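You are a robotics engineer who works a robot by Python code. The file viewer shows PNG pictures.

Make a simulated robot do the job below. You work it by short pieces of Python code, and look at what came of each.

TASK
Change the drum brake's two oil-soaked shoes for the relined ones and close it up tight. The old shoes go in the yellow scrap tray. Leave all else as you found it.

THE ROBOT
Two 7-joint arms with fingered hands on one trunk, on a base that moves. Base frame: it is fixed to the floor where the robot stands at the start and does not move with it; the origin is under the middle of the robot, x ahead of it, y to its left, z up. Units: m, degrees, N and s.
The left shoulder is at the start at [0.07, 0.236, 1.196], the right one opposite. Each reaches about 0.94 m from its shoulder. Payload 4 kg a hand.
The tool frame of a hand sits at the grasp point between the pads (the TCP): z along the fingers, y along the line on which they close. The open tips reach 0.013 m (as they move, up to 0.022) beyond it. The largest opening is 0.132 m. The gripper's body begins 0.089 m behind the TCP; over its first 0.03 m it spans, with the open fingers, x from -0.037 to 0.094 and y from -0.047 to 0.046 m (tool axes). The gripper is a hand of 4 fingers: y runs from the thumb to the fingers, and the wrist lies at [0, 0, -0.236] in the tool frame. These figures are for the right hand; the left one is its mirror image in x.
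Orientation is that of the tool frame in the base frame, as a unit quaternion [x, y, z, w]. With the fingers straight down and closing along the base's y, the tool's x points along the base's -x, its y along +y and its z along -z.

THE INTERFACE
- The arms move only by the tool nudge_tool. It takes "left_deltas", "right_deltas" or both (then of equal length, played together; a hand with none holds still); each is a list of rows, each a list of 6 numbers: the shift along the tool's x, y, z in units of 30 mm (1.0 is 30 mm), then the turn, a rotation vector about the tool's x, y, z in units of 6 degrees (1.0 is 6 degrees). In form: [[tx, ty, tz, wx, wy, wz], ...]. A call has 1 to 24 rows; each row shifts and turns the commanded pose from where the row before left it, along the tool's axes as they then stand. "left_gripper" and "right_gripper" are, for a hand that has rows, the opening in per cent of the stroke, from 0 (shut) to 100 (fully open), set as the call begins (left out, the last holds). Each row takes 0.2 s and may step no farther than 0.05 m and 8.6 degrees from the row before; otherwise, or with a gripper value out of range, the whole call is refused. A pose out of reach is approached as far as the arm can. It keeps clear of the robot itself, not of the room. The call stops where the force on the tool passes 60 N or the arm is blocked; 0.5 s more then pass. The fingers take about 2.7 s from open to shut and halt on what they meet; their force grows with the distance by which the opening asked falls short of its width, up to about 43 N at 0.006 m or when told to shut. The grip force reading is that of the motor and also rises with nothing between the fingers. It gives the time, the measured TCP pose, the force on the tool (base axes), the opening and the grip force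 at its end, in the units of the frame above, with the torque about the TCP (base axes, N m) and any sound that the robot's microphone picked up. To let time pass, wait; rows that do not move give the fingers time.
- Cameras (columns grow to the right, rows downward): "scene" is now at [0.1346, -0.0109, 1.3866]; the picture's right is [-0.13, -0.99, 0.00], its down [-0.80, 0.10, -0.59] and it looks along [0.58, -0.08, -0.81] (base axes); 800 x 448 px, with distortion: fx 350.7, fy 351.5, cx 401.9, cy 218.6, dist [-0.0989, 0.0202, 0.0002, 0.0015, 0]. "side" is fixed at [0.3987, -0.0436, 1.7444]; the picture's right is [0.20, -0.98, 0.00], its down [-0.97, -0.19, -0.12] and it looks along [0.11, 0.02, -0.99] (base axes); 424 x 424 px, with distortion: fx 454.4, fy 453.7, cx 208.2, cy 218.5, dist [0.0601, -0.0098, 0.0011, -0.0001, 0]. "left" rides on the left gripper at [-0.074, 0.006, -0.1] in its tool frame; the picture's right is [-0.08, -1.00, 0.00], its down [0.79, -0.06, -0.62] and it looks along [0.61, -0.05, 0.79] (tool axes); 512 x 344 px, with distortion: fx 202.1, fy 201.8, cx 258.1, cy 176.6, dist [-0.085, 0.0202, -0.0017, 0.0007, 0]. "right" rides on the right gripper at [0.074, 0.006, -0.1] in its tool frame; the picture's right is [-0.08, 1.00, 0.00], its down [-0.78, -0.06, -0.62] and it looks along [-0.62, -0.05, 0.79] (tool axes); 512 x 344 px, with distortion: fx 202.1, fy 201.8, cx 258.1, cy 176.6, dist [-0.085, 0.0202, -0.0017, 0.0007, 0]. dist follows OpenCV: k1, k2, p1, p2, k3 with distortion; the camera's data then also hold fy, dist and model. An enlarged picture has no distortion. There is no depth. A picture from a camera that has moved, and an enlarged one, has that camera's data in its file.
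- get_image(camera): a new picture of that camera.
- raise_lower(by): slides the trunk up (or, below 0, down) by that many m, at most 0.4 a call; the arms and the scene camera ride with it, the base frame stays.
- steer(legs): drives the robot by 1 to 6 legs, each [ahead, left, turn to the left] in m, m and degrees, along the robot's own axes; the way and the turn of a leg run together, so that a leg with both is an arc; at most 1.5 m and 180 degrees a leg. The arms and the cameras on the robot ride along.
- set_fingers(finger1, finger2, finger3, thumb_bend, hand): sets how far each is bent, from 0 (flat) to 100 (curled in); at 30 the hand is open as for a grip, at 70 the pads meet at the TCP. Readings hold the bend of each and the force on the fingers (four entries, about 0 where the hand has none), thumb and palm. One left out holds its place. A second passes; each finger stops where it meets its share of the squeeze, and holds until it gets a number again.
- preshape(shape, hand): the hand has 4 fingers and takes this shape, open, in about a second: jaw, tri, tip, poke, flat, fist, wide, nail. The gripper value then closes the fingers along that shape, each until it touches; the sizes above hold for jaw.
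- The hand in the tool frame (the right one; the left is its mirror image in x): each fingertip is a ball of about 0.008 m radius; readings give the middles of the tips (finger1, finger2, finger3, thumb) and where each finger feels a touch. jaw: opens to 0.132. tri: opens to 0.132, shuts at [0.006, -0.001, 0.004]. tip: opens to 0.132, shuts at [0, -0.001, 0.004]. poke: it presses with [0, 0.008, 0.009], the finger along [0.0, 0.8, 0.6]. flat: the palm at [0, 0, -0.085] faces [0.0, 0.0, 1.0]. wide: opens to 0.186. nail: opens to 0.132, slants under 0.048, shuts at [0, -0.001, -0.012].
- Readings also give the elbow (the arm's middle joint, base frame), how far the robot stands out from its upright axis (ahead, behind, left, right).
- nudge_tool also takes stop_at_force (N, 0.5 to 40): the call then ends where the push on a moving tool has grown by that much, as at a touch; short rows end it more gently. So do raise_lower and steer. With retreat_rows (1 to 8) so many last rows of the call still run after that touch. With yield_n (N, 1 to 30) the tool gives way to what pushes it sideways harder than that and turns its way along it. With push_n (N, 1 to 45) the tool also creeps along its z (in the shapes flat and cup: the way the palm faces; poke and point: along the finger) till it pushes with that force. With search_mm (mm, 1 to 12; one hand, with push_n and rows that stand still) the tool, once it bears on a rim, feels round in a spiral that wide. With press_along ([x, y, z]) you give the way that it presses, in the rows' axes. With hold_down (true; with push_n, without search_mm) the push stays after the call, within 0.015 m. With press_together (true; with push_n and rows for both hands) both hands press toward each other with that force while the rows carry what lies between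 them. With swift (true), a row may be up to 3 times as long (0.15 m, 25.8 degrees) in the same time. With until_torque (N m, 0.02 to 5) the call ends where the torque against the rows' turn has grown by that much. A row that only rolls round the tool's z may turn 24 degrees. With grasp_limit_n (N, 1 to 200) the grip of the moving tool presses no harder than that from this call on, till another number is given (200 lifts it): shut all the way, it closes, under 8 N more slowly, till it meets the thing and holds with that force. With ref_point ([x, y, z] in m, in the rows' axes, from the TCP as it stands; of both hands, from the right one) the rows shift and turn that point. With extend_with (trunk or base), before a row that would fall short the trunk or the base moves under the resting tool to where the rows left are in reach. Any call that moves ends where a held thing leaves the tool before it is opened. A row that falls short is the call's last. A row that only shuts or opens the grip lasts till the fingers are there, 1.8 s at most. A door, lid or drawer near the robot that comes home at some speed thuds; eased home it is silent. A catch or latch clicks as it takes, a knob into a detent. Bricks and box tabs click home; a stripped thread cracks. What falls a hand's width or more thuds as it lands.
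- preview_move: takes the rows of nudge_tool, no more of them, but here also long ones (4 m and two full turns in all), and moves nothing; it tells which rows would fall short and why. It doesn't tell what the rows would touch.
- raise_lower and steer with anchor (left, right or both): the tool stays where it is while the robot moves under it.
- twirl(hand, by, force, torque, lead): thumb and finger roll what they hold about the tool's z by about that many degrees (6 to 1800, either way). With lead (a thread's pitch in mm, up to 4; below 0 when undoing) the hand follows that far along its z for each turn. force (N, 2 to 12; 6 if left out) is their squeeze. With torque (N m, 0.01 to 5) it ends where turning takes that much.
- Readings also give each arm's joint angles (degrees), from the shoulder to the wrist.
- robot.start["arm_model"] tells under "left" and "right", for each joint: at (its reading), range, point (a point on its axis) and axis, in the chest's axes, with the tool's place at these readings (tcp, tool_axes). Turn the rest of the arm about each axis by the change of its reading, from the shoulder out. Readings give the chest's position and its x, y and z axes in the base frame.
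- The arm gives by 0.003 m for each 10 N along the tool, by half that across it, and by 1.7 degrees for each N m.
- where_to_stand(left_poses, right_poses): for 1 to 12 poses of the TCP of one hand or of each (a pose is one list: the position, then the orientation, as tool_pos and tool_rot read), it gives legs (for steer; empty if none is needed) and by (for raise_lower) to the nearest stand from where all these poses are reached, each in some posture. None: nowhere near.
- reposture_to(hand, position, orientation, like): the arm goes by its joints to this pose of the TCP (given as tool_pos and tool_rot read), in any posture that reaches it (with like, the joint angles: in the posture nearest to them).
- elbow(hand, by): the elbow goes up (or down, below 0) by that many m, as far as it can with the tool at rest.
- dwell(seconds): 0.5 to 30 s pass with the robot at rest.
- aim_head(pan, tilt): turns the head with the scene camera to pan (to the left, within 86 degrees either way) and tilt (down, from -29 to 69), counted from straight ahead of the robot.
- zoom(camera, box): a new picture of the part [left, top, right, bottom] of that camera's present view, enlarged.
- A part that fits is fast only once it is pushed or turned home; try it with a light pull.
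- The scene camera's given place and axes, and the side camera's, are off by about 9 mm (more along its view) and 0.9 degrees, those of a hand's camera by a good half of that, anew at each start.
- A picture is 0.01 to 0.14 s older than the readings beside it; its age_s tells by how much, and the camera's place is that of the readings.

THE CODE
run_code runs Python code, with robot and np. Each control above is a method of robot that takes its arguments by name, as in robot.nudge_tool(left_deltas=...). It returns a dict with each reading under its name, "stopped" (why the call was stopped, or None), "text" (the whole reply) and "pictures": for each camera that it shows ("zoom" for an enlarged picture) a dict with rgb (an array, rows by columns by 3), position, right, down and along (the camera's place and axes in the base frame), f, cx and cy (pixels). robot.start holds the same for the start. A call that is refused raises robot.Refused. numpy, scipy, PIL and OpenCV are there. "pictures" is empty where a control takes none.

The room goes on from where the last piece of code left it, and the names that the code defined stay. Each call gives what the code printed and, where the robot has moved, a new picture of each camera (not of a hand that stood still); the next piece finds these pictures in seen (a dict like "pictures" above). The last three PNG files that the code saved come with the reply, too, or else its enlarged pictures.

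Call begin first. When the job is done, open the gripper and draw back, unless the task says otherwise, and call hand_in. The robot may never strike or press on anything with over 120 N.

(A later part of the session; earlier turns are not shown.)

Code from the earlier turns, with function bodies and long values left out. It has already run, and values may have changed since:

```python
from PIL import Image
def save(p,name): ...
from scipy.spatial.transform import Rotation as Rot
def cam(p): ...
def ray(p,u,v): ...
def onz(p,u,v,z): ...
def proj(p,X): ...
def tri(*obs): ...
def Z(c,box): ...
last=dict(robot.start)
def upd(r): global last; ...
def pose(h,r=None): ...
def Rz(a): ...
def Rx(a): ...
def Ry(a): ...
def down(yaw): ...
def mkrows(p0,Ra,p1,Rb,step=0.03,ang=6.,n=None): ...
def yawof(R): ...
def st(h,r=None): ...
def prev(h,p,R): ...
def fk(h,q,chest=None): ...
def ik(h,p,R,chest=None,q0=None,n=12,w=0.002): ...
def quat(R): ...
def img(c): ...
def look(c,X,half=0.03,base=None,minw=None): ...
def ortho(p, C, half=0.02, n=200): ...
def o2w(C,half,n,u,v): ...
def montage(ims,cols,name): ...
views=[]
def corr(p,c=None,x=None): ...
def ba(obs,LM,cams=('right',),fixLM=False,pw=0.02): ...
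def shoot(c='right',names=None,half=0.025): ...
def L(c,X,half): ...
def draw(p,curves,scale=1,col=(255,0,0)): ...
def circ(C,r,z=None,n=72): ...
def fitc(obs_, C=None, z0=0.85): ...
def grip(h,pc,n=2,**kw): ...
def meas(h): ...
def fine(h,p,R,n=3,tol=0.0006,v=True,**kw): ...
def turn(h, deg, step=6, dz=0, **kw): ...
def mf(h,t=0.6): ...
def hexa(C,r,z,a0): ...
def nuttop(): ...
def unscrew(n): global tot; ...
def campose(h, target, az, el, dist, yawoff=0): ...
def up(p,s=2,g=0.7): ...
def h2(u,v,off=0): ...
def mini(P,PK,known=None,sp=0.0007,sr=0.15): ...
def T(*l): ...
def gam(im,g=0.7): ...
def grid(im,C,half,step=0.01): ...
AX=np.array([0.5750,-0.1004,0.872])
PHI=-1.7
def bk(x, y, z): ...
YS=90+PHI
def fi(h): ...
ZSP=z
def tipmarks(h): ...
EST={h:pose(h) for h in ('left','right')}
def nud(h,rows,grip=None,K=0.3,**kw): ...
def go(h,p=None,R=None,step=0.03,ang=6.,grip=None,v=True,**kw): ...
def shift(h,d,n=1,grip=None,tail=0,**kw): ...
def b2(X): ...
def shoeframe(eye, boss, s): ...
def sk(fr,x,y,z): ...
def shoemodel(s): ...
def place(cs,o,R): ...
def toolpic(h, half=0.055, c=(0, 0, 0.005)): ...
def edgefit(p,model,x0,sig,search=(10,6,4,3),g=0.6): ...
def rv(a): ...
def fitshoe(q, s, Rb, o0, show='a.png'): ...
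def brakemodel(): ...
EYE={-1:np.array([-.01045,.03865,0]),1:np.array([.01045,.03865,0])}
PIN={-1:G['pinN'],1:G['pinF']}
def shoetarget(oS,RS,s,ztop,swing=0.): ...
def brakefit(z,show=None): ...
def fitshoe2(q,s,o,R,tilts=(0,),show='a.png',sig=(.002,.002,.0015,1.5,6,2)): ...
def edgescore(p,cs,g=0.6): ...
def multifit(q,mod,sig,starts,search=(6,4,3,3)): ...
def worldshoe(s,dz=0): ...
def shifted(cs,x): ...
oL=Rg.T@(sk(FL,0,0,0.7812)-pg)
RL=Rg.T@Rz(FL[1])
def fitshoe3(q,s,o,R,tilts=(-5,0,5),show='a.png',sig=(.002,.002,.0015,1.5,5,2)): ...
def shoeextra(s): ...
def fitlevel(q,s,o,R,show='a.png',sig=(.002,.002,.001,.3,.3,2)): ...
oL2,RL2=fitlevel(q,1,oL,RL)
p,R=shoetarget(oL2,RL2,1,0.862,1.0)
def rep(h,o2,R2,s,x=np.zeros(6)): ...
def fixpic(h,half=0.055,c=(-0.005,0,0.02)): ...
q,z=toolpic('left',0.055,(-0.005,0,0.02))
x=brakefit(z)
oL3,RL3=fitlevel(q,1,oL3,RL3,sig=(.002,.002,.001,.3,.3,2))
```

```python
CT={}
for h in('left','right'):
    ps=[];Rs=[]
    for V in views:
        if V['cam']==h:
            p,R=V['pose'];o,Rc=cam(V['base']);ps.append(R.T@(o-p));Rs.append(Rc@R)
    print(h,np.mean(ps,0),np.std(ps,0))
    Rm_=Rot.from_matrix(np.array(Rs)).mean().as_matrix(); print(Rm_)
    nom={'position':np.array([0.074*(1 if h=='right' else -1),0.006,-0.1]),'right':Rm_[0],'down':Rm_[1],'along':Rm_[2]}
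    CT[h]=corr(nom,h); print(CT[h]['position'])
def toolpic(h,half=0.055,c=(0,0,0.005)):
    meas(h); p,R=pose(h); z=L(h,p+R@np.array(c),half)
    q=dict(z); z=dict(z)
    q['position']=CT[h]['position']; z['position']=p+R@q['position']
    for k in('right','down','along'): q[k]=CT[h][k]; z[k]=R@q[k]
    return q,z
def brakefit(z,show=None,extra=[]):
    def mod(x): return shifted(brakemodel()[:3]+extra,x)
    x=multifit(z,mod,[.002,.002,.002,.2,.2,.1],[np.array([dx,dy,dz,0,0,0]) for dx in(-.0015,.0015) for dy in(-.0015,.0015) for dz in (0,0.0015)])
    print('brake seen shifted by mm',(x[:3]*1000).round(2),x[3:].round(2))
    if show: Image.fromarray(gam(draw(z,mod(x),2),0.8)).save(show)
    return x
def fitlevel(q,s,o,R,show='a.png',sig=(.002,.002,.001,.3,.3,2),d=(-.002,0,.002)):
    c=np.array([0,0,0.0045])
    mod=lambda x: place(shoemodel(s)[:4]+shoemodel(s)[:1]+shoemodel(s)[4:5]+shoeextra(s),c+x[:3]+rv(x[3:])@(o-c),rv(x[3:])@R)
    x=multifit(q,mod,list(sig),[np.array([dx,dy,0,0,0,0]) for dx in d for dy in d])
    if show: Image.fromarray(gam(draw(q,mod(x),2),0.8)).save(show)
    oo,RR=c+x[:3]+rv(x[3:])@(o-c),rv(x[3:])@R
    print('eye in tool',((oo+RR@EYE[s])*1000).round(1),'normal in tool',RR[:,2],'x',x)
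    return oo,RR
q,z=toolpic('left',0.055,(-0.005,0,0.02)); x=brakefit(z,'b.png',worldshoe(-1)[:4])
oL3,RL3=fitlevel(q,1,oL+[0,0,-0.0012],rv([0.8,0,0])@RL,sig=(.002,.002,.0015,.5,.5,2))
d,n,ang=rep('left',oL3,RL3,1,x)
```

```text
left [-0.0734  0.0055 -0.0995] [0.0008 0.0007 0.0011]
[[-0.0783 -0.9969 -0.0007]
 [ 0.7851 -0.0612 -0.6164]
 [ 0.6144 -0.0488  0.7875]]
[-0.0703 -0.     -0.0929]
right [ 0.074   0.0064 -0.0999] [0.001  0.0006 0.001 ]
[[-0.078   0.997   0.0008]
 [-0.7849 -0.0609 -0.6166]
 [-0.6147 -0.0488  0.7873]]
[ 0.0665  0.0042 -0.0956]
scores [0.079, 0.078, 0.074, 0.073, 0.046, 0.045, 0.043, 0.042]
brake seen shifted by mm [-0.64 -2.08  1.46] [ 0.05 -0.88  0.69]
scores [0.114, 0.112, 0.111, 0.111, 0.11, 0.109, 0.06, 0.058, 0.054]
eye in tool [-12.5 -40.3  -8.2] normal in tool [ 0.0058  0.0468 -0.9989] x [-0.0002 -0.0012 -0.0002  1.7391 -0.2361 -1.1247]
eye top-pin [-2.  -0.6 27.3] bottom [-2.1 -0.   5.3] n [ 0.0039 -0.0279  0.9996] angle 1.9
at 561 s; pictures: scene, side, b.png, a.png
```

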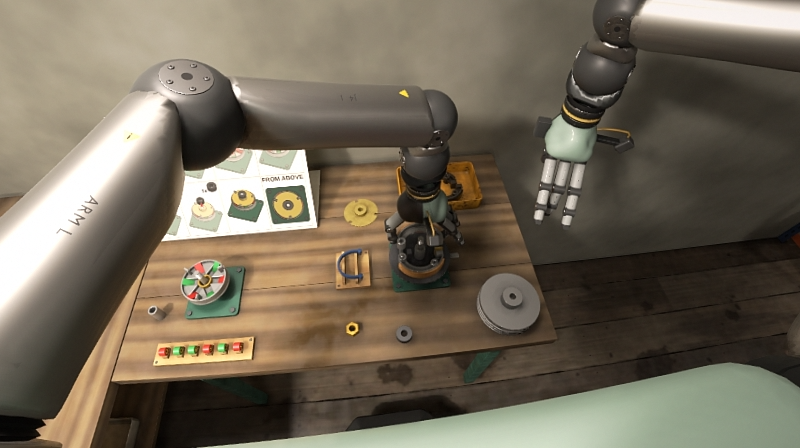

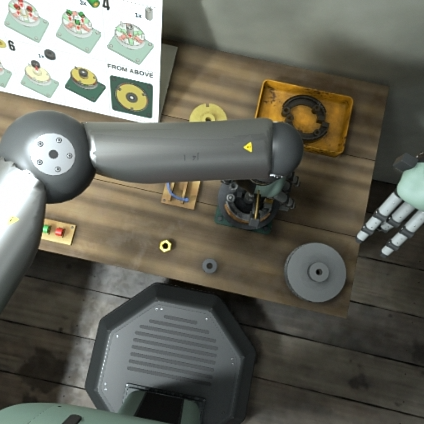

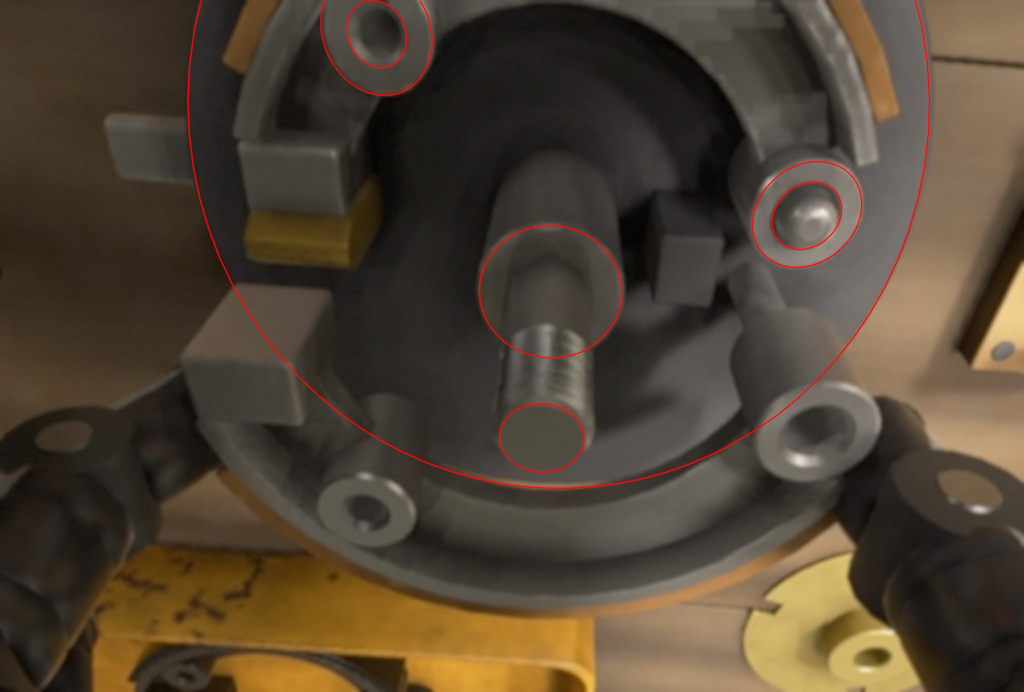

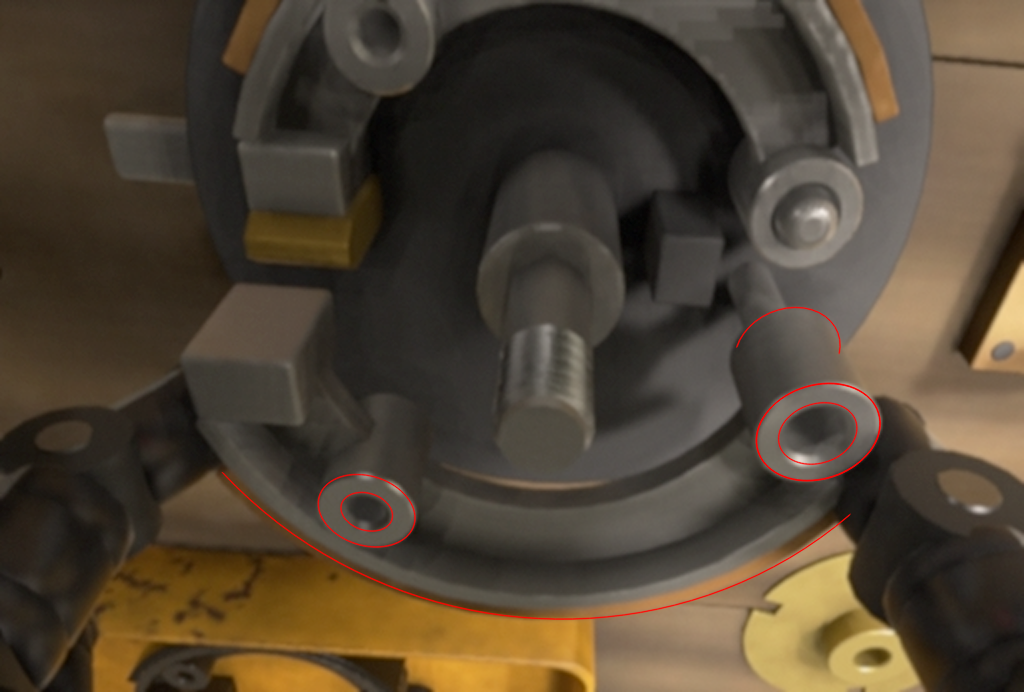

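```python
def easein(h,zend,step=0.002,fz=3.,w=0.,gain=0.0003,nmax=25):
    for i in range(nmax):
        f=mf(h)+[0,0,w]; p=pose(h)[0]
        print(p,f.round(1),last[h+'_moment'])
        if f[2]>fz or p[2]<zend: return f
        lat=np.linalg.norm(f[:2])
        d=np.clip(f[:2]*gain,-0.001,0.001) if lat>0.5 else np.zeros(2)
        r=shift(h,[d[0],d[1],-step if lat<1.5 else -0.0003],n=2)
shift('left',[0.0012,0.0003,-0.002],n=2)
f=easein('left',0.8185,w=1.0,fz=2.5)
q,z=toolpic('left',0.055,(-0.005,0,0.02)); x=brakefit(z,'b.png',worldshoe(-1)[:4])
oL4,RL4=fitlevel(q,1,oL3,RL3,sig=(.002,.002,.0015,1,3,2))
d,n,ang=rep('left',oL4,RL4,1,x)
```

```text
[ 0.5955 -0.104   0.8465] [-0.1 -0.2 -0.1] [0.02, 0.02, 0.03]
[ 0.5958 -0.1044  0.8459] [ 0.3 -0.1  0.1] [0.02, 0.02, 0.03]
[ 0.5955 -0.1049  0.8429] [0.2 0.2 0.4] [0.01, 0.01, -0.01]
[ 0.5959 -0.1048  0.8402] [0.6 0.6 2. ] [0.06, -0.01, -0.06]
[ 0.5957 -0.1027  0.8373] [2.3 0.3 1. ] [0.03, 0.03, -0.08]
[ 0.598  -0.1039  0.8378] [0.2 0.  0.6] [0.03, 0.05, -0.01]
[ 0.597  -0.1038  0.8354] [-1.2 -0.2  0.4] [0.04, 0.03, 0.06]
[ 0.597  -0.1049  0.8331] [-0.2  0.4  0.4] [0.02, 0.02, -0.03]
[ 0.5959 -0.1043  0.8321] [0.4 0.1 0.2] [0.0, 0.0, -0.01]
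[ 0.5968 -0.1034  0.8312] [-0.1  0.   0.2] [0.02, 0.01, 0.0]
[ 0.5983 -0.1043  0.8283] [-0.5  0.2  0.2] [0.03, -0.01, 0.01]
[ 0.5975 -0.1038  0.8279] [-0.7  0.1  0.4] [-0.01, 0.02, -0.02]
[ 0.5964 -0.1042  0.8246] [ 0.  -0.3 -0.4] [0.0, 0.01, -0.01]
[ 0.596  -0.1034  0.8237] [0.5 0.2 0.4] [0.03, 0.01, -0.02]
[ 0.5964 -0.1044  0.8206] [-0.   0.1  0.3] [-0.02, 0.02, -0.02]
[ 0.5968 -0.1038  0.8182] [-0.7 -0.7  0.6] [0.0, 0.02, -0.01]
scores [0.082, 0.081, 0.08, 0.056, 0.049, 0.047, 0.043, 0.038]
brake seen shifted by mm [-1.1  -0.51  0.15] [ 0.12 -0.49  0.78]
scores [0.114, 0.111, 0.11, 0.109, 0.103, 0.093, 0.078, 0.06, 0.057]
eye in tool [-12.5 -40.5  -8.3] normal in tool [ 0.0154  0.0459 -0.9988] x [-0.     -0.0002  0.     -0.0533 -0.5443 -0.048 ]
eye top-pin [ 0.  -0.4 -2.1] bottom [ -0.1   0.2 -24.1] n [ 0.0067 -0.0261  0.9996] angle 2.1
at 582 s; pictures: scene, left, side, b.png, a.png
```

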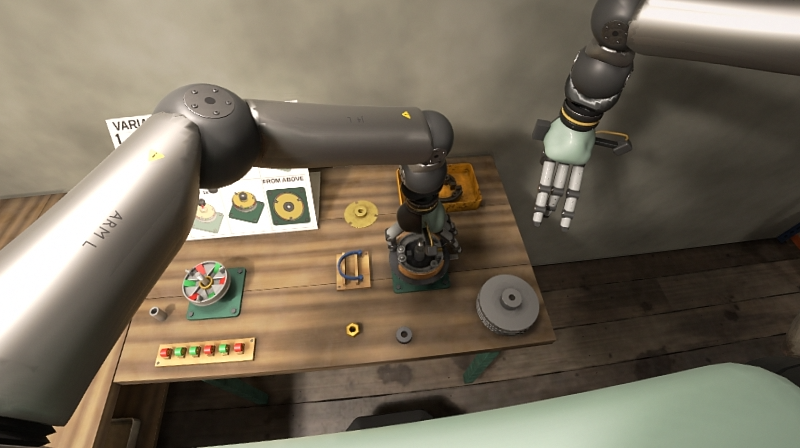

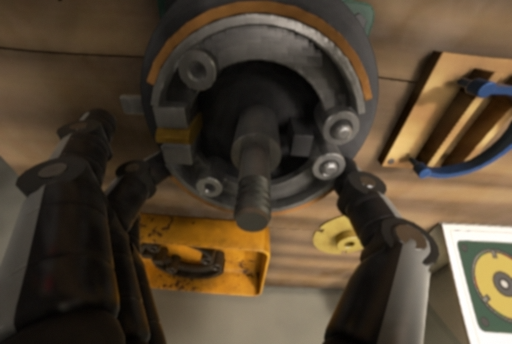

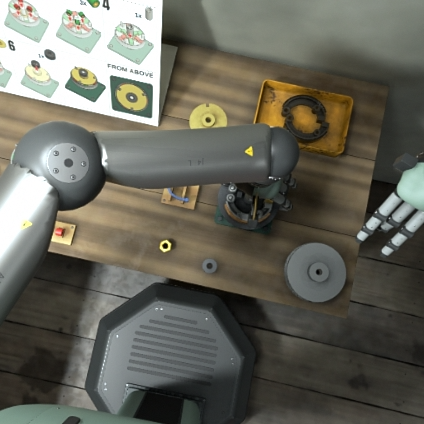

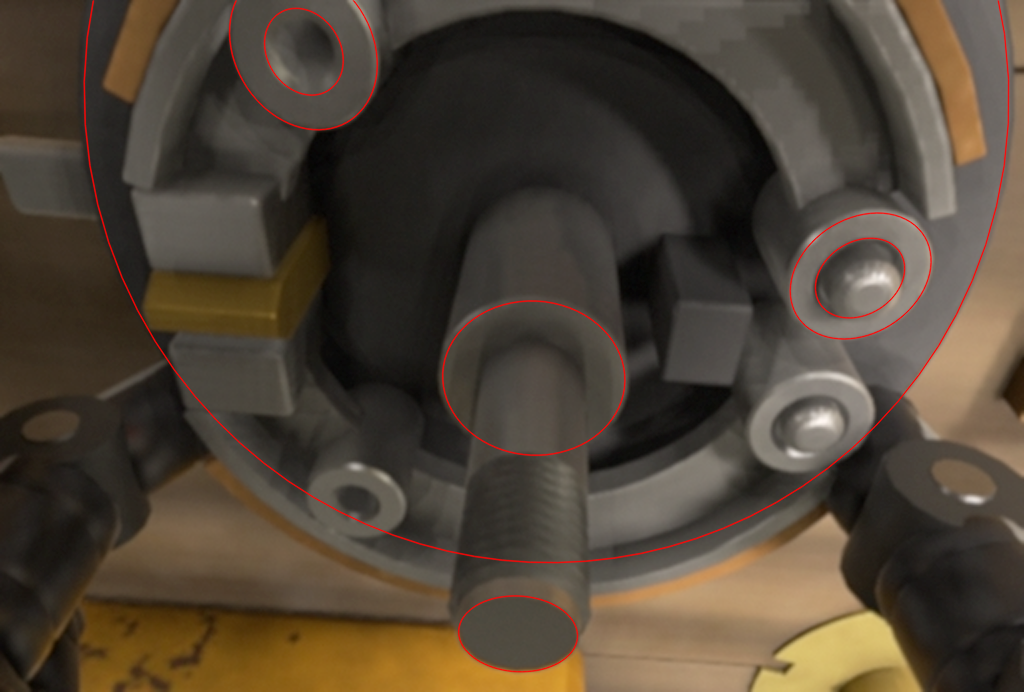

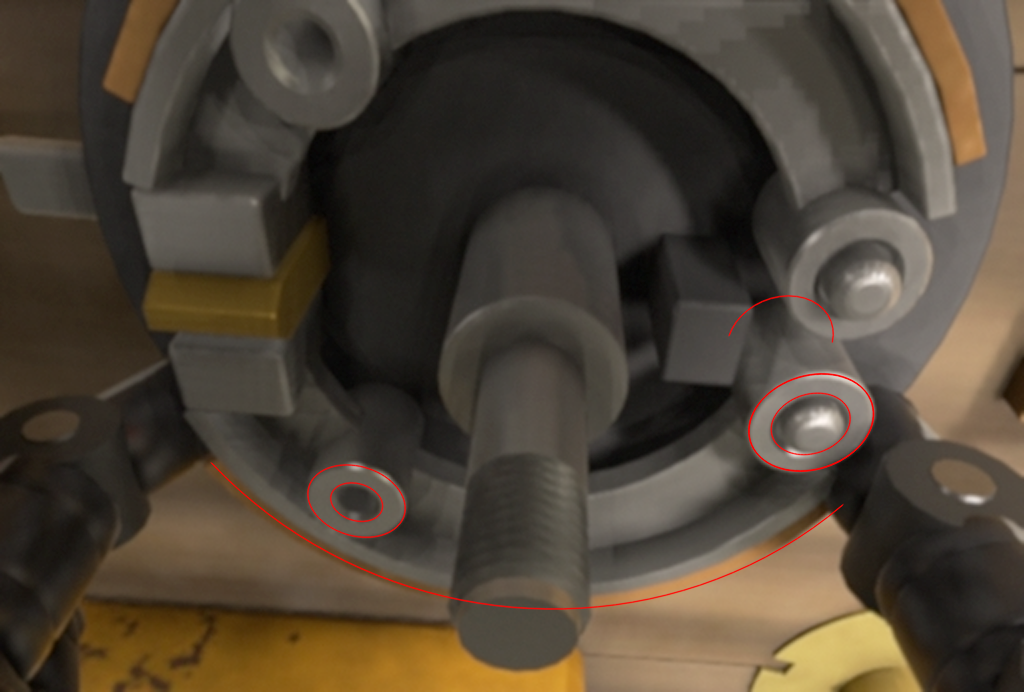

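```python
p0,Ra=EST['left']; piv=np.array([PIN[1][0],PIN[1][1],0.815]); Q=Rz(-1.5)
go('left',piv+Q@(p0-piv),Q@Ra); print(mf('left'))
r=shift('left',[0,0,-0.006],n=6,stop_at_force=3); st('left'); print(mf('left'))
grip('left',85,3); st('left'); print(last['left_finger forces'])
r=shift('left',[0,0,0.04],n=8,stop_at_force=4)
assert not r['stopped']
go('left',bk(21,0,0.93),down(178),step=0.015)
go('left',[0.52,0.12,0.98],down(150)); go('left',[0.50,0.30,1.05],down(140))
EST['right']=pose('right')
go('right',bk(0,-13,0.96),down(YS)); go('right',bk(0,-13,0.915),down(YS))
q,z=toolpic('right',0.06,(0.012,0,0.09)); x=brakefit(z)
Image.fromarray(gam(draw(z,shifted(brakemodel()+worldshoe(-1)+worldshoe(1),x),2),0.8)).save('a.png'); ZB=z; XB=x
```

```text
left p [ 0.5963 -0.1039  0.818 ] yaw 177.5 z [ 0.0176 -0.0184 -0.9997] F [-0.8, -1.8, -0.5] M [0.0, -0.01, 0.43] gap 0.0909 gf 27.5 stop None
[ 0.53 -1.02 -0.16]
left p [ 0.5965 -0.1037  0.8179] yaw 177.4 z [ 0.0156 -0.0184 -0.9997] F [-0.7, 0.3, 0.7] M [-0.01, -0.02, 0.53] gap 0.0909 gf 28.3 stop stopped in row 3 (left hand): the force on the tool changed by as much as was asked; the commanded pose now lies on the row's line, as far along as the tool got
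[ 0.44 -0.63  0.16]
left p [ 0.5957 -0.1034  0.8179] yaw 177.0 z [ 0.0154 -0.0244 -0.9996] F [-0.1, -0.6, 0.8] M [-0.03, 0.03, 0.03] gap 0.1131 gf 0.1 stop None
[0.1, 0.0, 0.1, 0.0, 0.1, 0.0]
left p [ 0.5955 -0.1036  0.9299] yaw 177.8 z [ 0.0059 -0.0061 -1.    ] F [0.8, 0.3, -0.3] M [0.0, 0.02, -0.02] gap 0.1132 gf 0.0 stop None
left p [0.5205 0.1204 0.9787] yaw 149.7 z [ 0.001   0.0039 -1.    ] F [0.6, 0.5, 0.2] M [0.04, 0.0, -0.03] gap 0.1132 gf 0.0 stop None
left p [0.4994 0.3011 1.0508] yaw 139.9 z [-0.0012  0.0026 -1.    ] F [1.2, 0.1, -0.6] M [0.01, 0.01, 0.03] gap 0.1132 gf 0.1 stop None
right p [ 0.5752 -0.1144  0.9611] yaw 88.1 z [-0.0001 -0.0057 -1.    ] F [0.0, 0.5, 0.6] M [-0.06, 0.01, 0.04] gap 0.1128 gf 0.1 stop None
right p [ 0.5741 -0.1117  0.915 ] yaw 88.2 z [-0.0043 -0.0042 -1.    ] F [-0.8, 0.6, -0.3] M [0.02, -0.02, 0.03] gap 0.1128 gf 0.0 stop None
scores [0.127, 0.127, 0.127, 0.127, 0.127, 0.127, 0.127, 0.126]
brake seen shifted by mm [-0.12 -1.53  0.94] [ 0.02 -0.21 -0.  ]
at 598 s; pictures: scene, right, left, side, a.png
```

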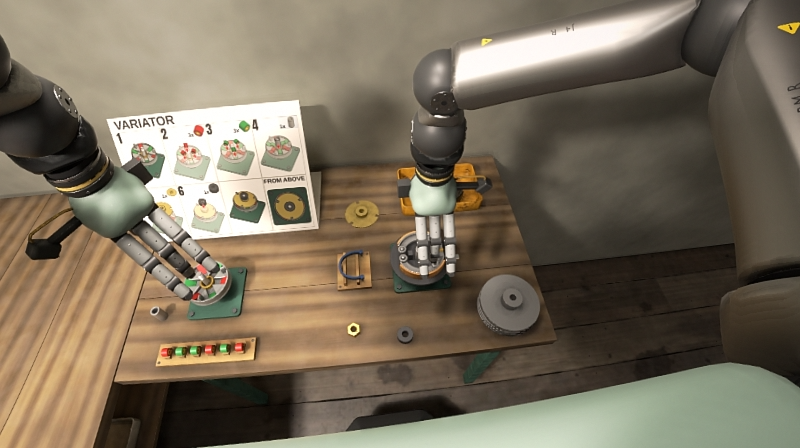

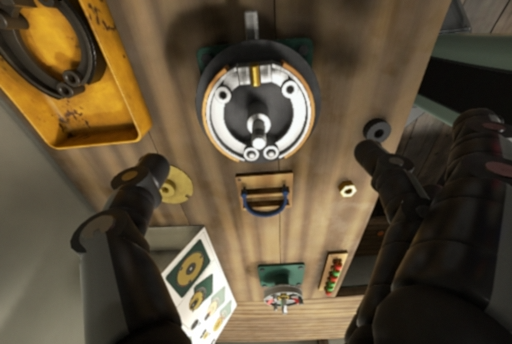

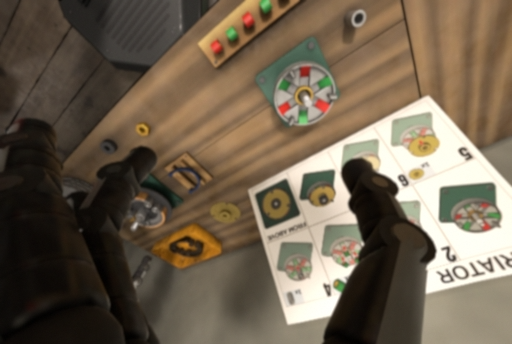

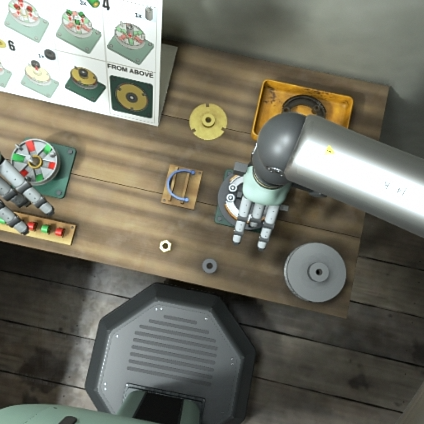

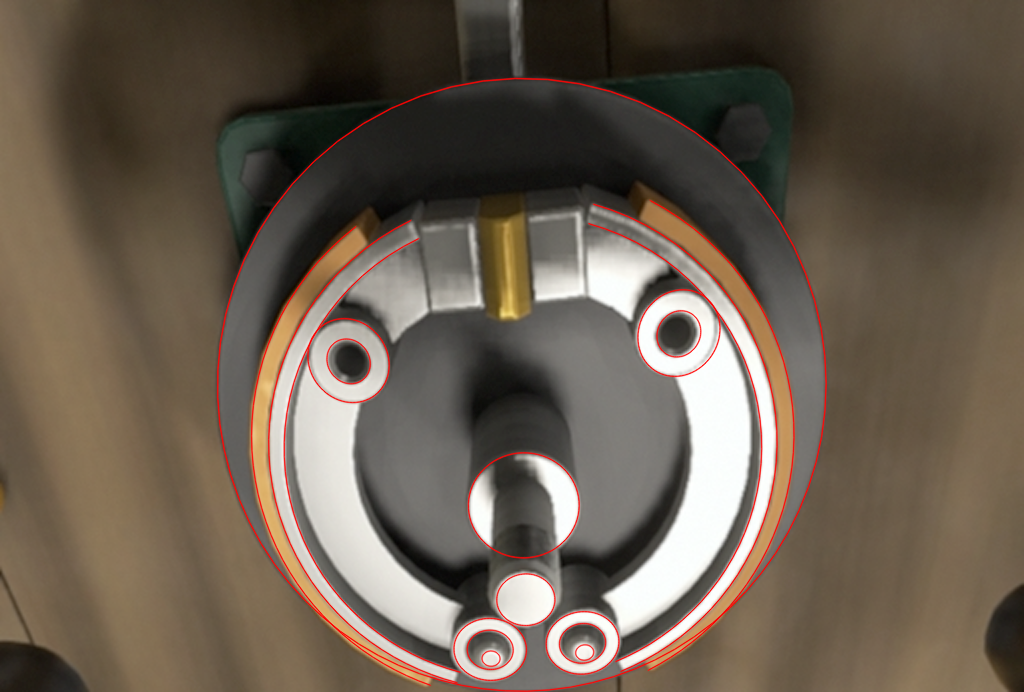

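```python
grip('right',60,2)
go('right',[0.579,0.042,0.915],down(88.5),step=0.02); go('right',[0.579,0.042,0.82],down(88.5),step=0.012)
# spring outline from the first pictures (brake frame, top at z=0)
pts_o=[(375,87),(330,92),(290,104),(245,126),(205,158),(175,200),(157,255)]
def springmodel():
    cs=[circ(np.array([s*.0307,-.0261,0]),0.0042,n=36) for s in(-1,1)]
    return cs
def pegpts(z): return [np.array([s*.0307,-.0261,z]) for s in(-1,1)]
q,z=toolpic('right',0.045,(0.0,0,0.025))
o_s=np.array([0.5800,0.0542,0.7948]);
mod=lambda x: place(springmodel(),o_s+x[:3],Rz(PHI+x[3]))
x=multifit(z,mod,[.002,.002,.0005,2],[np.array([dx,dy,0,0]) for dx in(-.002,0,.002) for dy in(-.002,0,.002)]); print(x)
Image.fromarray(gam(draw(z,mod(x),2),0.6)).save('a.png')
SPO,SPA=o_s+x[:3],PHI+x[3]; print(SPO,SPA)
```

```text
right p [0.5782 0.0438 0.9143] yaw 88.5 z [-0.0014  0.0014 -1.    ] F [-0.4, -0.2, 0.4] M [-0.02, -0.02, 0.01] gap 0.0792 gf 0.0 stop None
right p [0.5784 0.0413 0.8209] yaw 88.5 z [-0.0014  0.0014 -1.    ] F [-0.6, -0.6, -0.1] M [0.01, -0.03, -0.03] gap 0.0792 gf 0.0 stop None
scores [0.113, 0.113, 0.113, 0.113, 0.113, 0.112, 0.055, 0.053, 0.038]
[ 0.0002 -0.0012 -0.0003  0.0994]
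[0.5802 0.053  0.7945] -1.6006389853023704
at 605 s; pictures: scene, right, side, a.png
```

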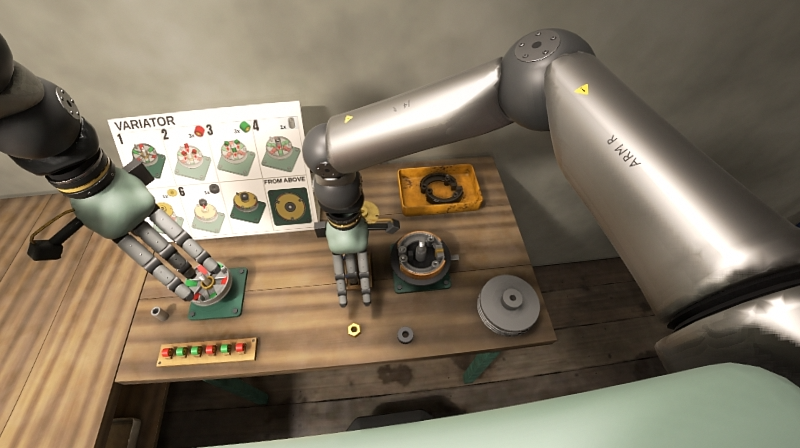

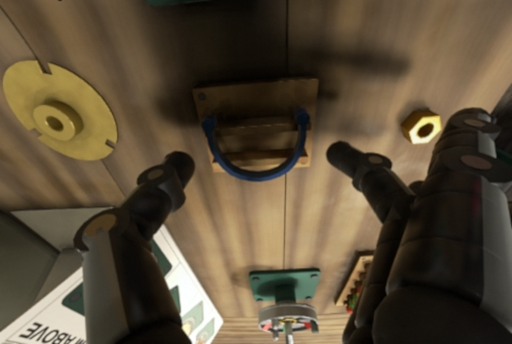

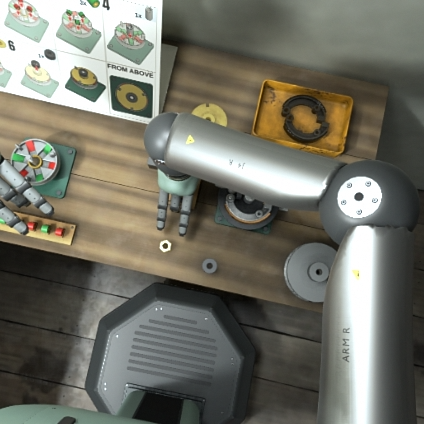

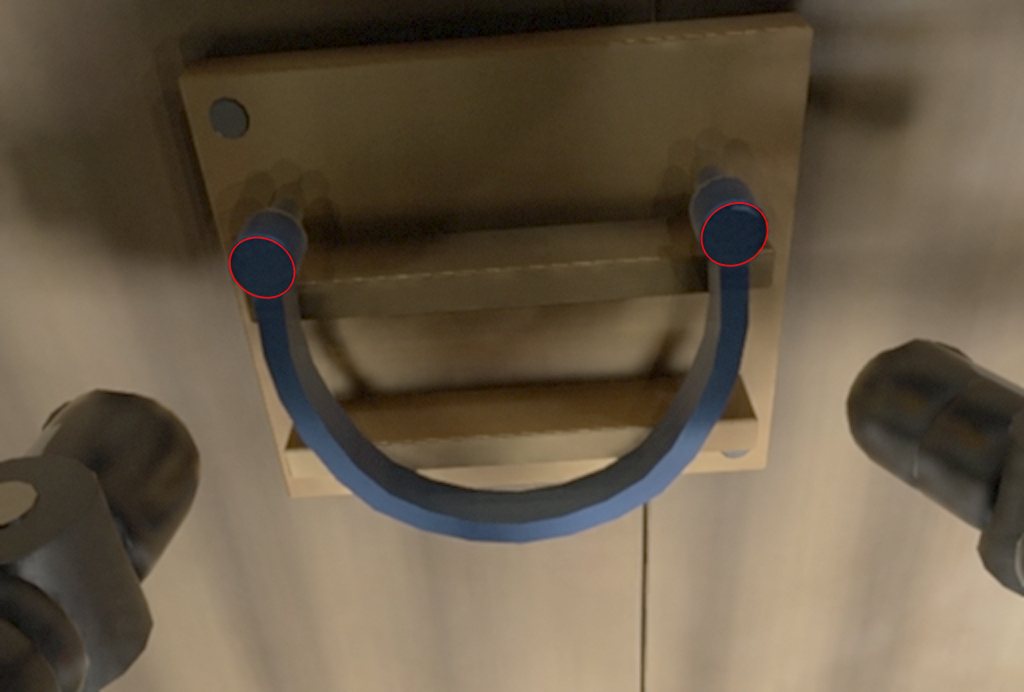

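```python
r=go('right',[0.5795,0.0415,0.7977],down(88.4),step=0.003,stop_at_force=2.5)
q,z=toolpic('right',0.045,(0.0,0,0.005))
x=multifit(z,mod,[.002,.002,.001,2],[np.array([dx,dy,0,0]) for dx in(-.002,0,.002) for dy in(-.002,0,.002)]); p,R=pose('right'); print('spring origin in tool',R.T@(o_s+x[:3]-p))
grip('right',42,3,grasp_limit_n=12); meas('right'); st('right'); fi('right'); print(mf('right'))
assert last['right_grip_force']>8
r=shift('right',[0,0,0.025],n=10,stop_at_force=3); st('right'); fi('right')
q,z=toolpic('right',0.04,(0,0,0))
qs=dict(ZSP); qs['position']=CT['right']['position']
for k in('right','down','along'): qs[k]=CT['right'][k]
Rts=down(90).T
def fitspring(q,o,R):
    mod=lambda x: place(springmodel(),o+x[:3],rv([0,0,x[3]])@R)
    x=multifit(q,mod,[.002,.002,.001,2],[np.array([dx,dy,0,0]) for dx in(-.002,0,.002) for dy in(-.002,0,.002)])
    print('spring in tool',(o+x[:3])*1000,x[3]); return o+x[:3],rv([0,0,x[3]])@R,gam(draw(q,mod(x),2),0.6)
o0=np.array([-0.012,-0.0005,0.004])
oA,RA,a=fitspring(qs,o0,Rts); oB,RB,b=fitspring(q,o0,Rts)
montage([a,b],1,'a.png')
```

```text
right p [0.5792 0.0415 0.7987] yaw 88.5 z [ 0.0014  0.0014 -1.    ] F [-0.3, -0.7, 0.1] M [-0.01, 0.01, -0.01] gap 0.0792 gf 0.1 stop None
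scores [0.114, 0.114, 0.114, 0.114, 0.114, 0.114, 0.056, 0.054, 0.032]
spring origin in tool [-0.0116 -0.0003  0.0043]
right p [0.579  0.0415 0.7989] yaw 88.5 z [ 0.0014  0.0014 -1.    ] F [-1.2, 0.0, -0.7] M [-0.01, -0.03, 0.0] gap 0.0611 gf 12.3 stop None
  tips [[-0.0001, 0.0375, 0.0055], [0.0005, -0.0412, 0.0029]] ff [0.0, 11.1, 0.1, 0.1, 10.6, 0.0] touch [[0.0007, 0.0333, 0.0065], [0.0009, -0.0343, 0.0045]]
[-0.57  0.21  0.45]
right p [0.5793 0.0409 0.8238] yaw 88.5 z [ 0.0014  0.0014 -1.    ] F [-0.2, 0.2, 0.3] M [0.01, -0.01, 0.02] gap 0.0743 gf 12.1 stop None
  tips [[-0.0001, 0.0375, 0.0055], [-0.0002, -0.041, 0.0033]] ff [0.1, 11.2, 0.0, 0.1, 11.2, 0.0] touch [[0.0012, 0.0324, 0.0043], [0.0017, -0.0346, 0.0036]]
scores [0.117, 0.117, 0.117, 0.116, 0.114, 0.094, 0.077, 0.051, 0.048]
spring in tool [-11.0904  -0.4099   3.6549] 0.6580562355417595
scores [0.131, 0.131, 0.131, 0.131, 0.131, 0.131, 0.095, 0.094, 0.08]
spring in tool [-11.4584  -0.5271   3.6464] -0.34469951940490884
at 614 s; pictures: scene, right, side, a.png
```

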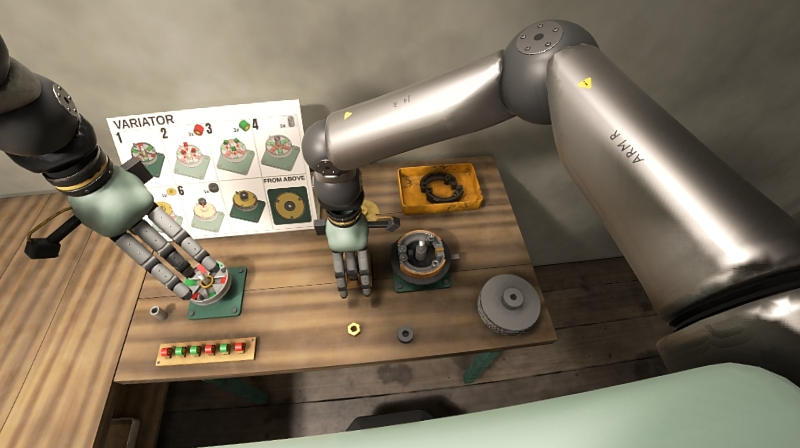

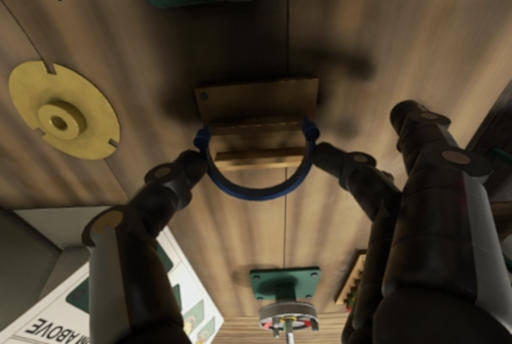

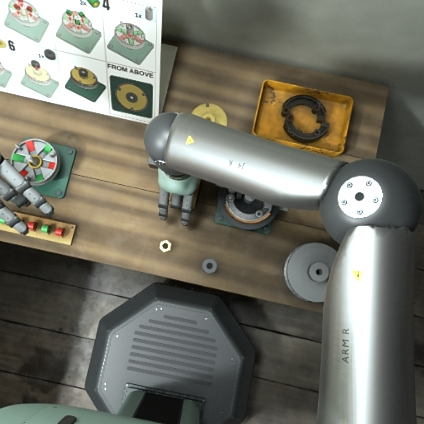

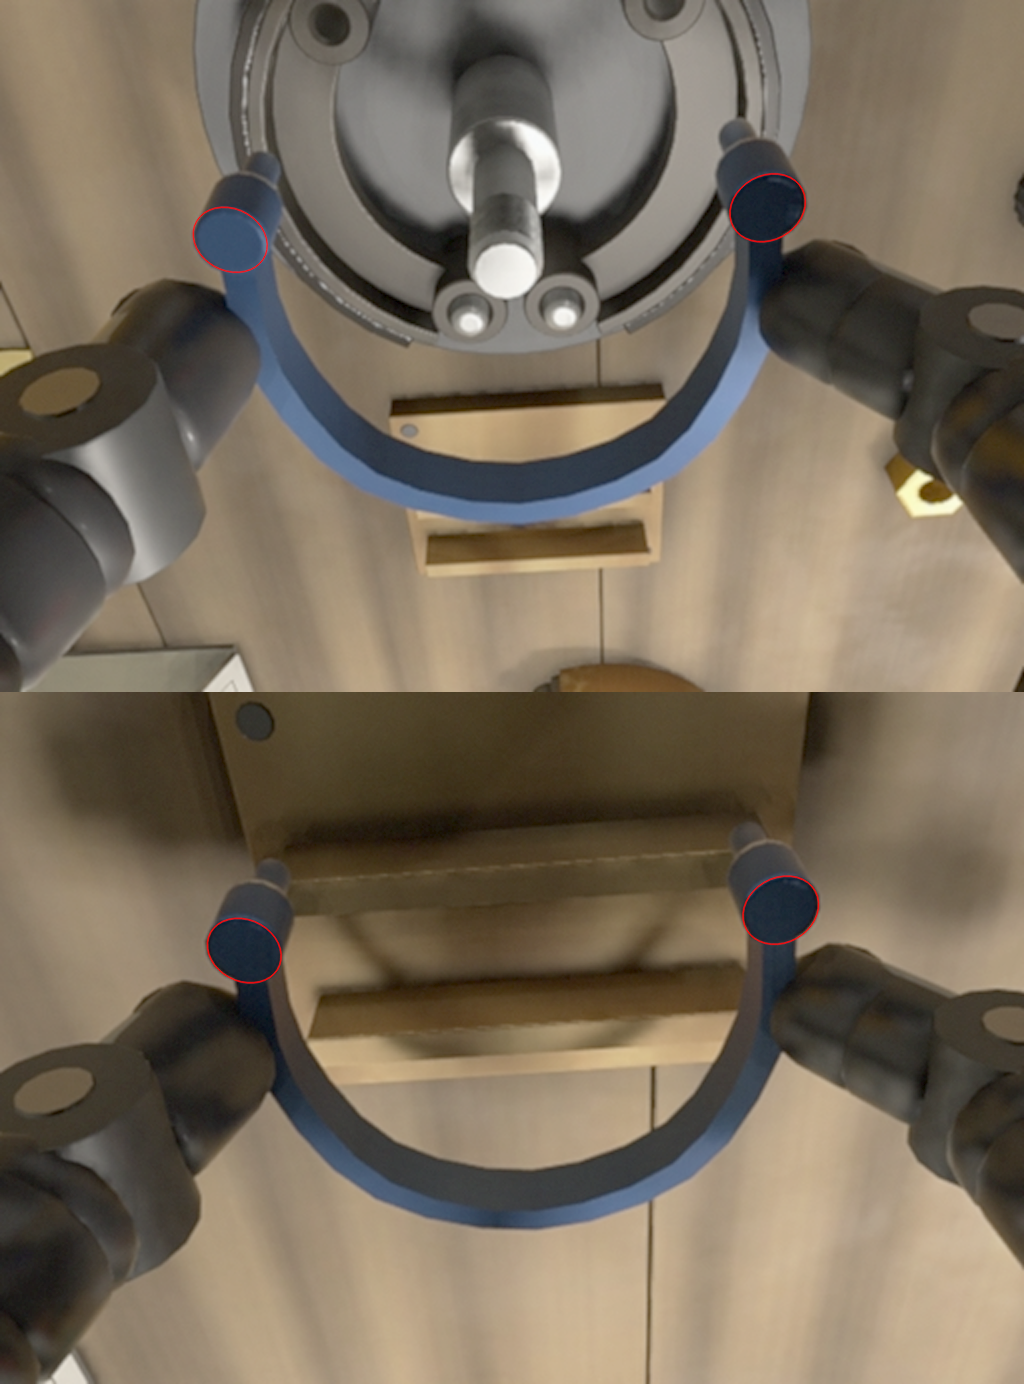

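```python
def springtarget(o,R,ztop):
    Rw=Rz(PHI)@R.T; m=np.array([0,-.0261,0])
    return bk(0,-26.1,ztop)-Rw@(o+R@m),Rw
go('right',[0.579,0.03,0.915],step=0.015)
p,R=springtarget(oB,RB,0.911); go('right',p,R,step=0.015)
p,R=springtarget(oB,RB,0.865); go('right',p,R,step=0.008,stop_at_force=3)
p,R=springtarget(oB,RB,0.848); go('right',p,R,step=0.004,stop_at_force=3)
def bosses(): return worldshoe(-1)[2:4]+worldshoe(1)[2:4]
def springcheck(show='a.png'):
    global oB,RB
    q,z=toolpic('right',0.042,(0.005,0,0.012))
    def modb(x): return shifted(bosses()+bosses()+brakemodel()[1:2]+worldshoe(-1)[4:6]+worldshoe(1)[4:6],x)
    x=multifit(z,modb,[.002,.002,.001,.2,.2,.3],[np.array([dx,dy,0,0,0,0]) for dx in(-.0015,0,.0015) for dy in(-.0015,0,.0015)])
    oB,RB,_=fitspring(q,oB,RB); pm,Rm=pose('right')
    pg=[pm+Rm@(oB+RB@v) for v in pegpts(-0.019)]; hl=shifted([np.array([bk(s*30.6,-25.9,0.8235) for s in(-1,1)])],x)[0]
    d=np.array(pg)-hl; print('brake shift',(x[:3]*1000).round(1),x[3:].round(2),'peg tips - holes mm',(d*1000).round(1).tolist())
    cs=modb(x)[:4]+[circ(v,0.002) for v in pg]
    im=draw(z,cs,2); Image.fromarray(gam(im,0.7)).save(show); return d
d=springcheck()
```

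```text
right p [0.58   0.0301 0.9159] yaw 88.5 z [ 0.0014  0.0014 -1.    ] F [0.2, 0.4, -0.7] M [-0.01, 0.0, 0.0] gap 0.0743 gf 12.1 stop None
right p [ 0.5735 -0.1125  0.9145] yaw 88.2 z [-0.0028  0.0029 -1.    ] F [0.7, -0.2, -0.2] M [-0.02, -0.03, 0.02] gap 0.0743 gf 12.3 stop None
right p [ 0.5738 -0.1121  0.8688] yaw 88.2 z [-0.0028  0.0029 -1.    ] F [0.5, -0.2, -0.2] M [0.01, -0.02, -0.02] gap 0.0743 gf 12.2 stop None
right p [ 0.5741 -0.1131  0.8514] yaw 88.1 z [-0.0014  0.0014 -1.    ] F [0.5, -0.4, -1.3] M [-0.04, 0.06, 0.01] gap 0.0743 gf 11.7 stop None
scores [0.085, 0.085, 0.083, 0.079, 0.079, 0.075, 0.074, 0.055, 0.05]
scores [0.117, 0.117, 0.117, 0.116, 0.116, 0.114, 0.087, 0.086, 0.077]
spring in tool [-11.2867  -0.6541   3.5024] 0.25222335246380484
brake shift [-0.4 -1.5  1.5] [ 0.   -0.31  0.36] peg tips - holes mm [[-0.2, 0.2, 4.0], [-0.0, -0.4, 3.6]]
at 622 s; pictures: scene, right, side, a.png
```

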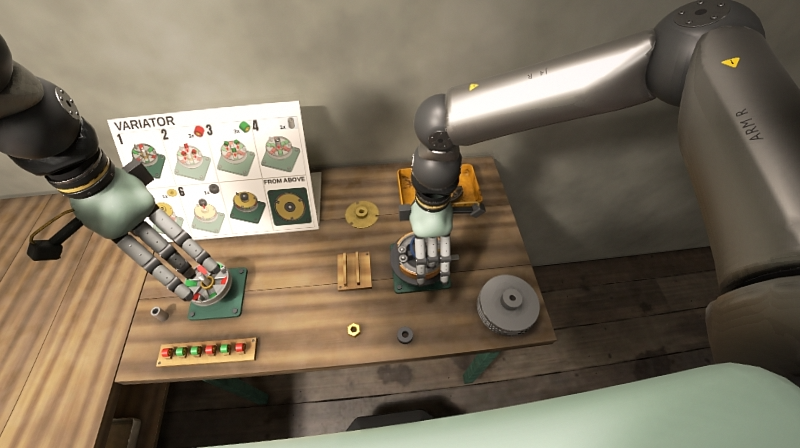

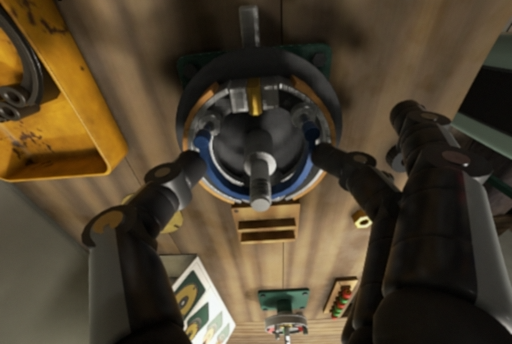

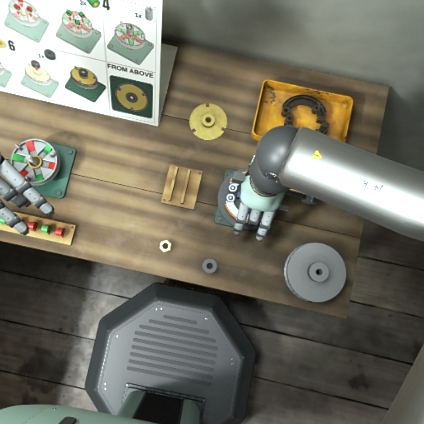

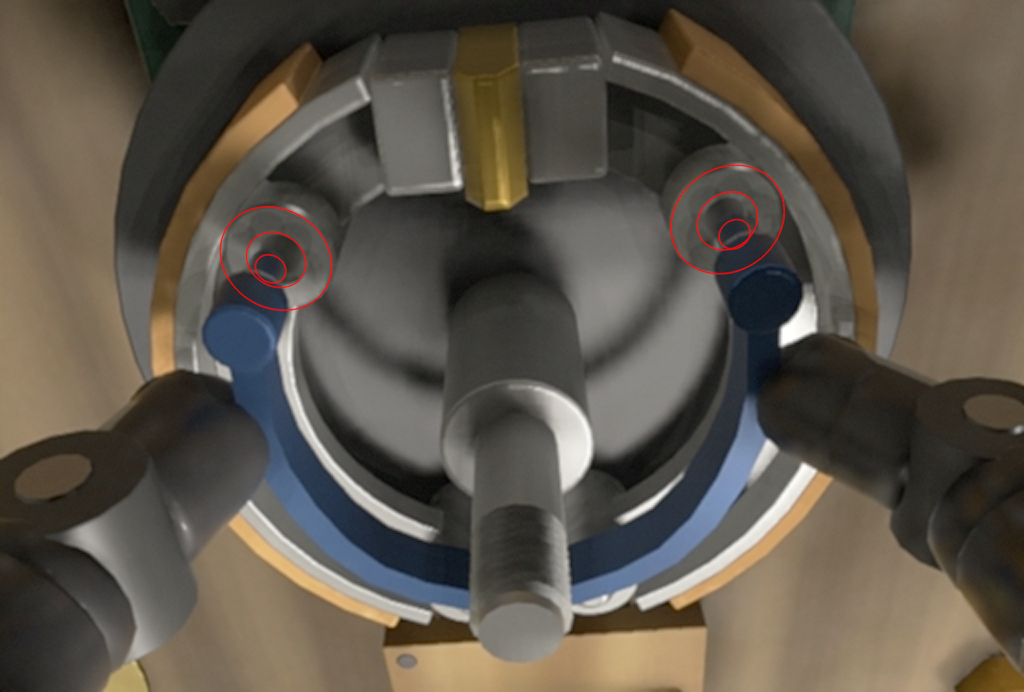

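```python
f=easein('right',0.8455,step=0.0015,fz=0.9,w=0.3)
d=springcheck()
```

```text
[ 0.5741 -0.1131  0.8514] [ 0.4  0.2 -0.2] [0.01, -0.02, 0.02]
[ 0.5731 -0.1125  0.8495] [ 0.   0.  -0.3] [0.04, -0.02, 0.01]
[ 0.5749 -0.1125  0.848 ] [ 0.   0.1 -0.4] [0.01, -0.01, -0.02]
[ 0.5744 -0.1116  0.8475] [0.  0.1 0.2] [0.0, -0.02, 0.0]
[ 0.5739 -0.1114  0.8461] [ 0.2 -0.3 -0.1] [0.01, 0.04, -0.01]
[ 0.5741 -0.1118  0.8441] [-0.1  0.  -0.2] [-0.01, -0.01, 0.01]
scores [0.078, 0.076, 0.075, 0.074, 0.067, 0.061, 0.061, 0.054, 0.053]
scores [0.11, 0.109, 0.106, 0.101, 0.079, 0.077, 0.073, 0.071, 0.066]
spring in tool [-11.5411  -0.5056   3.6048] -0.31556536006879954
brake shift [ 0.1 -1.1  0.8] [ 0.06 -0.48  0.29] peg tips - holes mm [[-0.6, 1.1, -2.5], [-0.4, 0.9, -3.1]]
at 629 s; pictures: scene, right, side, a.png
```

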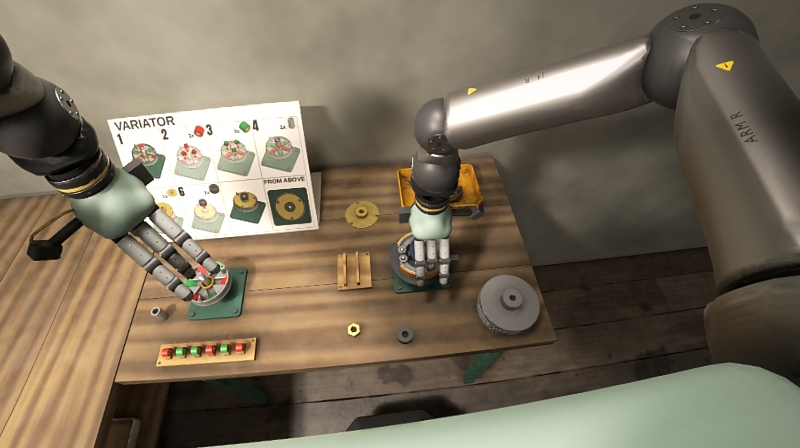

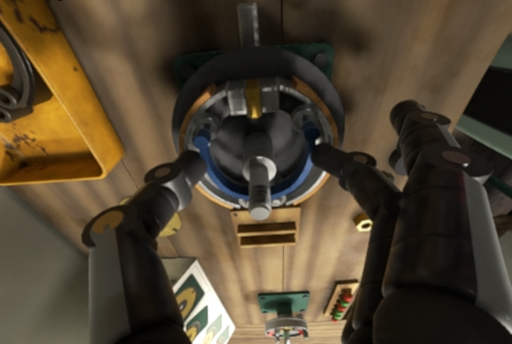

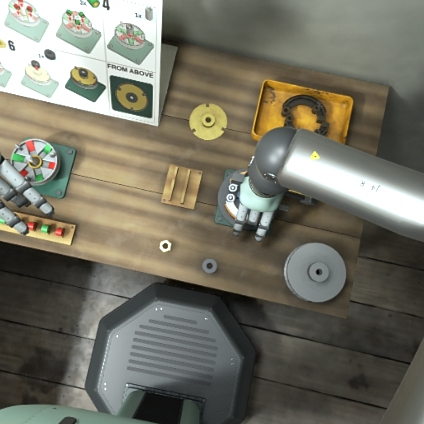

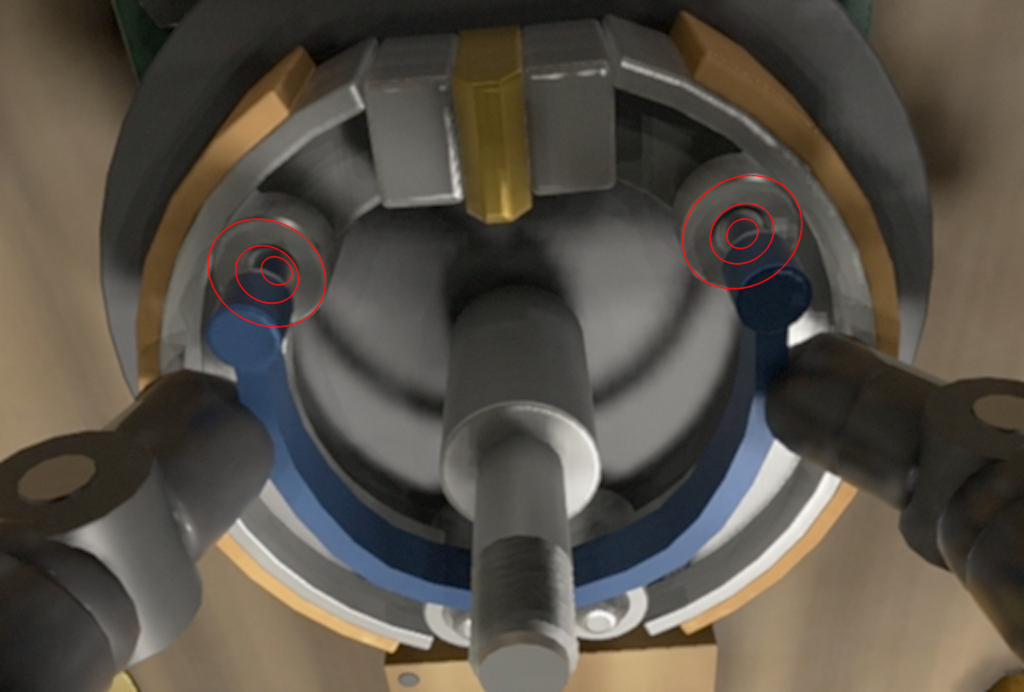

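```python
shift('right',[0.0003,-0.0006,0])
f=easein('right',0.835,step=0.0015,fz=1.5,w=0.3); fi('right')
d=springcheck()
```

```text
[ 0.5733 -0.1116  0.8434] [-0.   0.   0.2] [-0.01, -0.01, 0.04]
[ 0.5736 -0.1125  0.843 ] [ 0.1  0.3 -0.2] [-0.02, 0.0, 0.01]
[ 0.575  -0.1141  0.8399] [0.  0.4 0.2] [0.01, 0.0, 0.01]
[ 0.5743 -0.1124  0.8387] [0.2 0.4 0. ] [0.03, -0.02, 0.02]
[ 0.5741 -0.1128  0.8371] [-0.2  0.5 -0.1] [0.02, -0.01, 0.0]
[ 0.5759 -0.1121  0.8376] [0.3 0.6 2. ] [-0.02, -0.11, 0.06]
  tips [[-0.0001, 0.0375, 0.0055], [0.0009, -0.0407, 0.0035]] ff [0.1, 11.4, 0.0, 0.0, 13.5, 0.1] touch [[0.0009, 0.0331, 0.0057], [0.0012, -0.0356, 0.0055]]
scores [0.076, 0.076, 0.074, 0.072, 0.061, 0.047, 0.047, 0.046, 0.045]
scores [0.102, 0.102, 0.102, 0.101, 0.092, 0.087, 0.066, 0.054, 0.046]
spring in tool [-11.3059  -0.532    3.7742] 0.11994336291225006
brake shift [ 1.9 -0.1  1.5] [-1.01  0.17  0.12] peg tips - holes mm [[0.0, 0.5, -10.9], [0.2, 0.2, -10.4]]
at 637 s; pictures: scene, right, side, a.png
```

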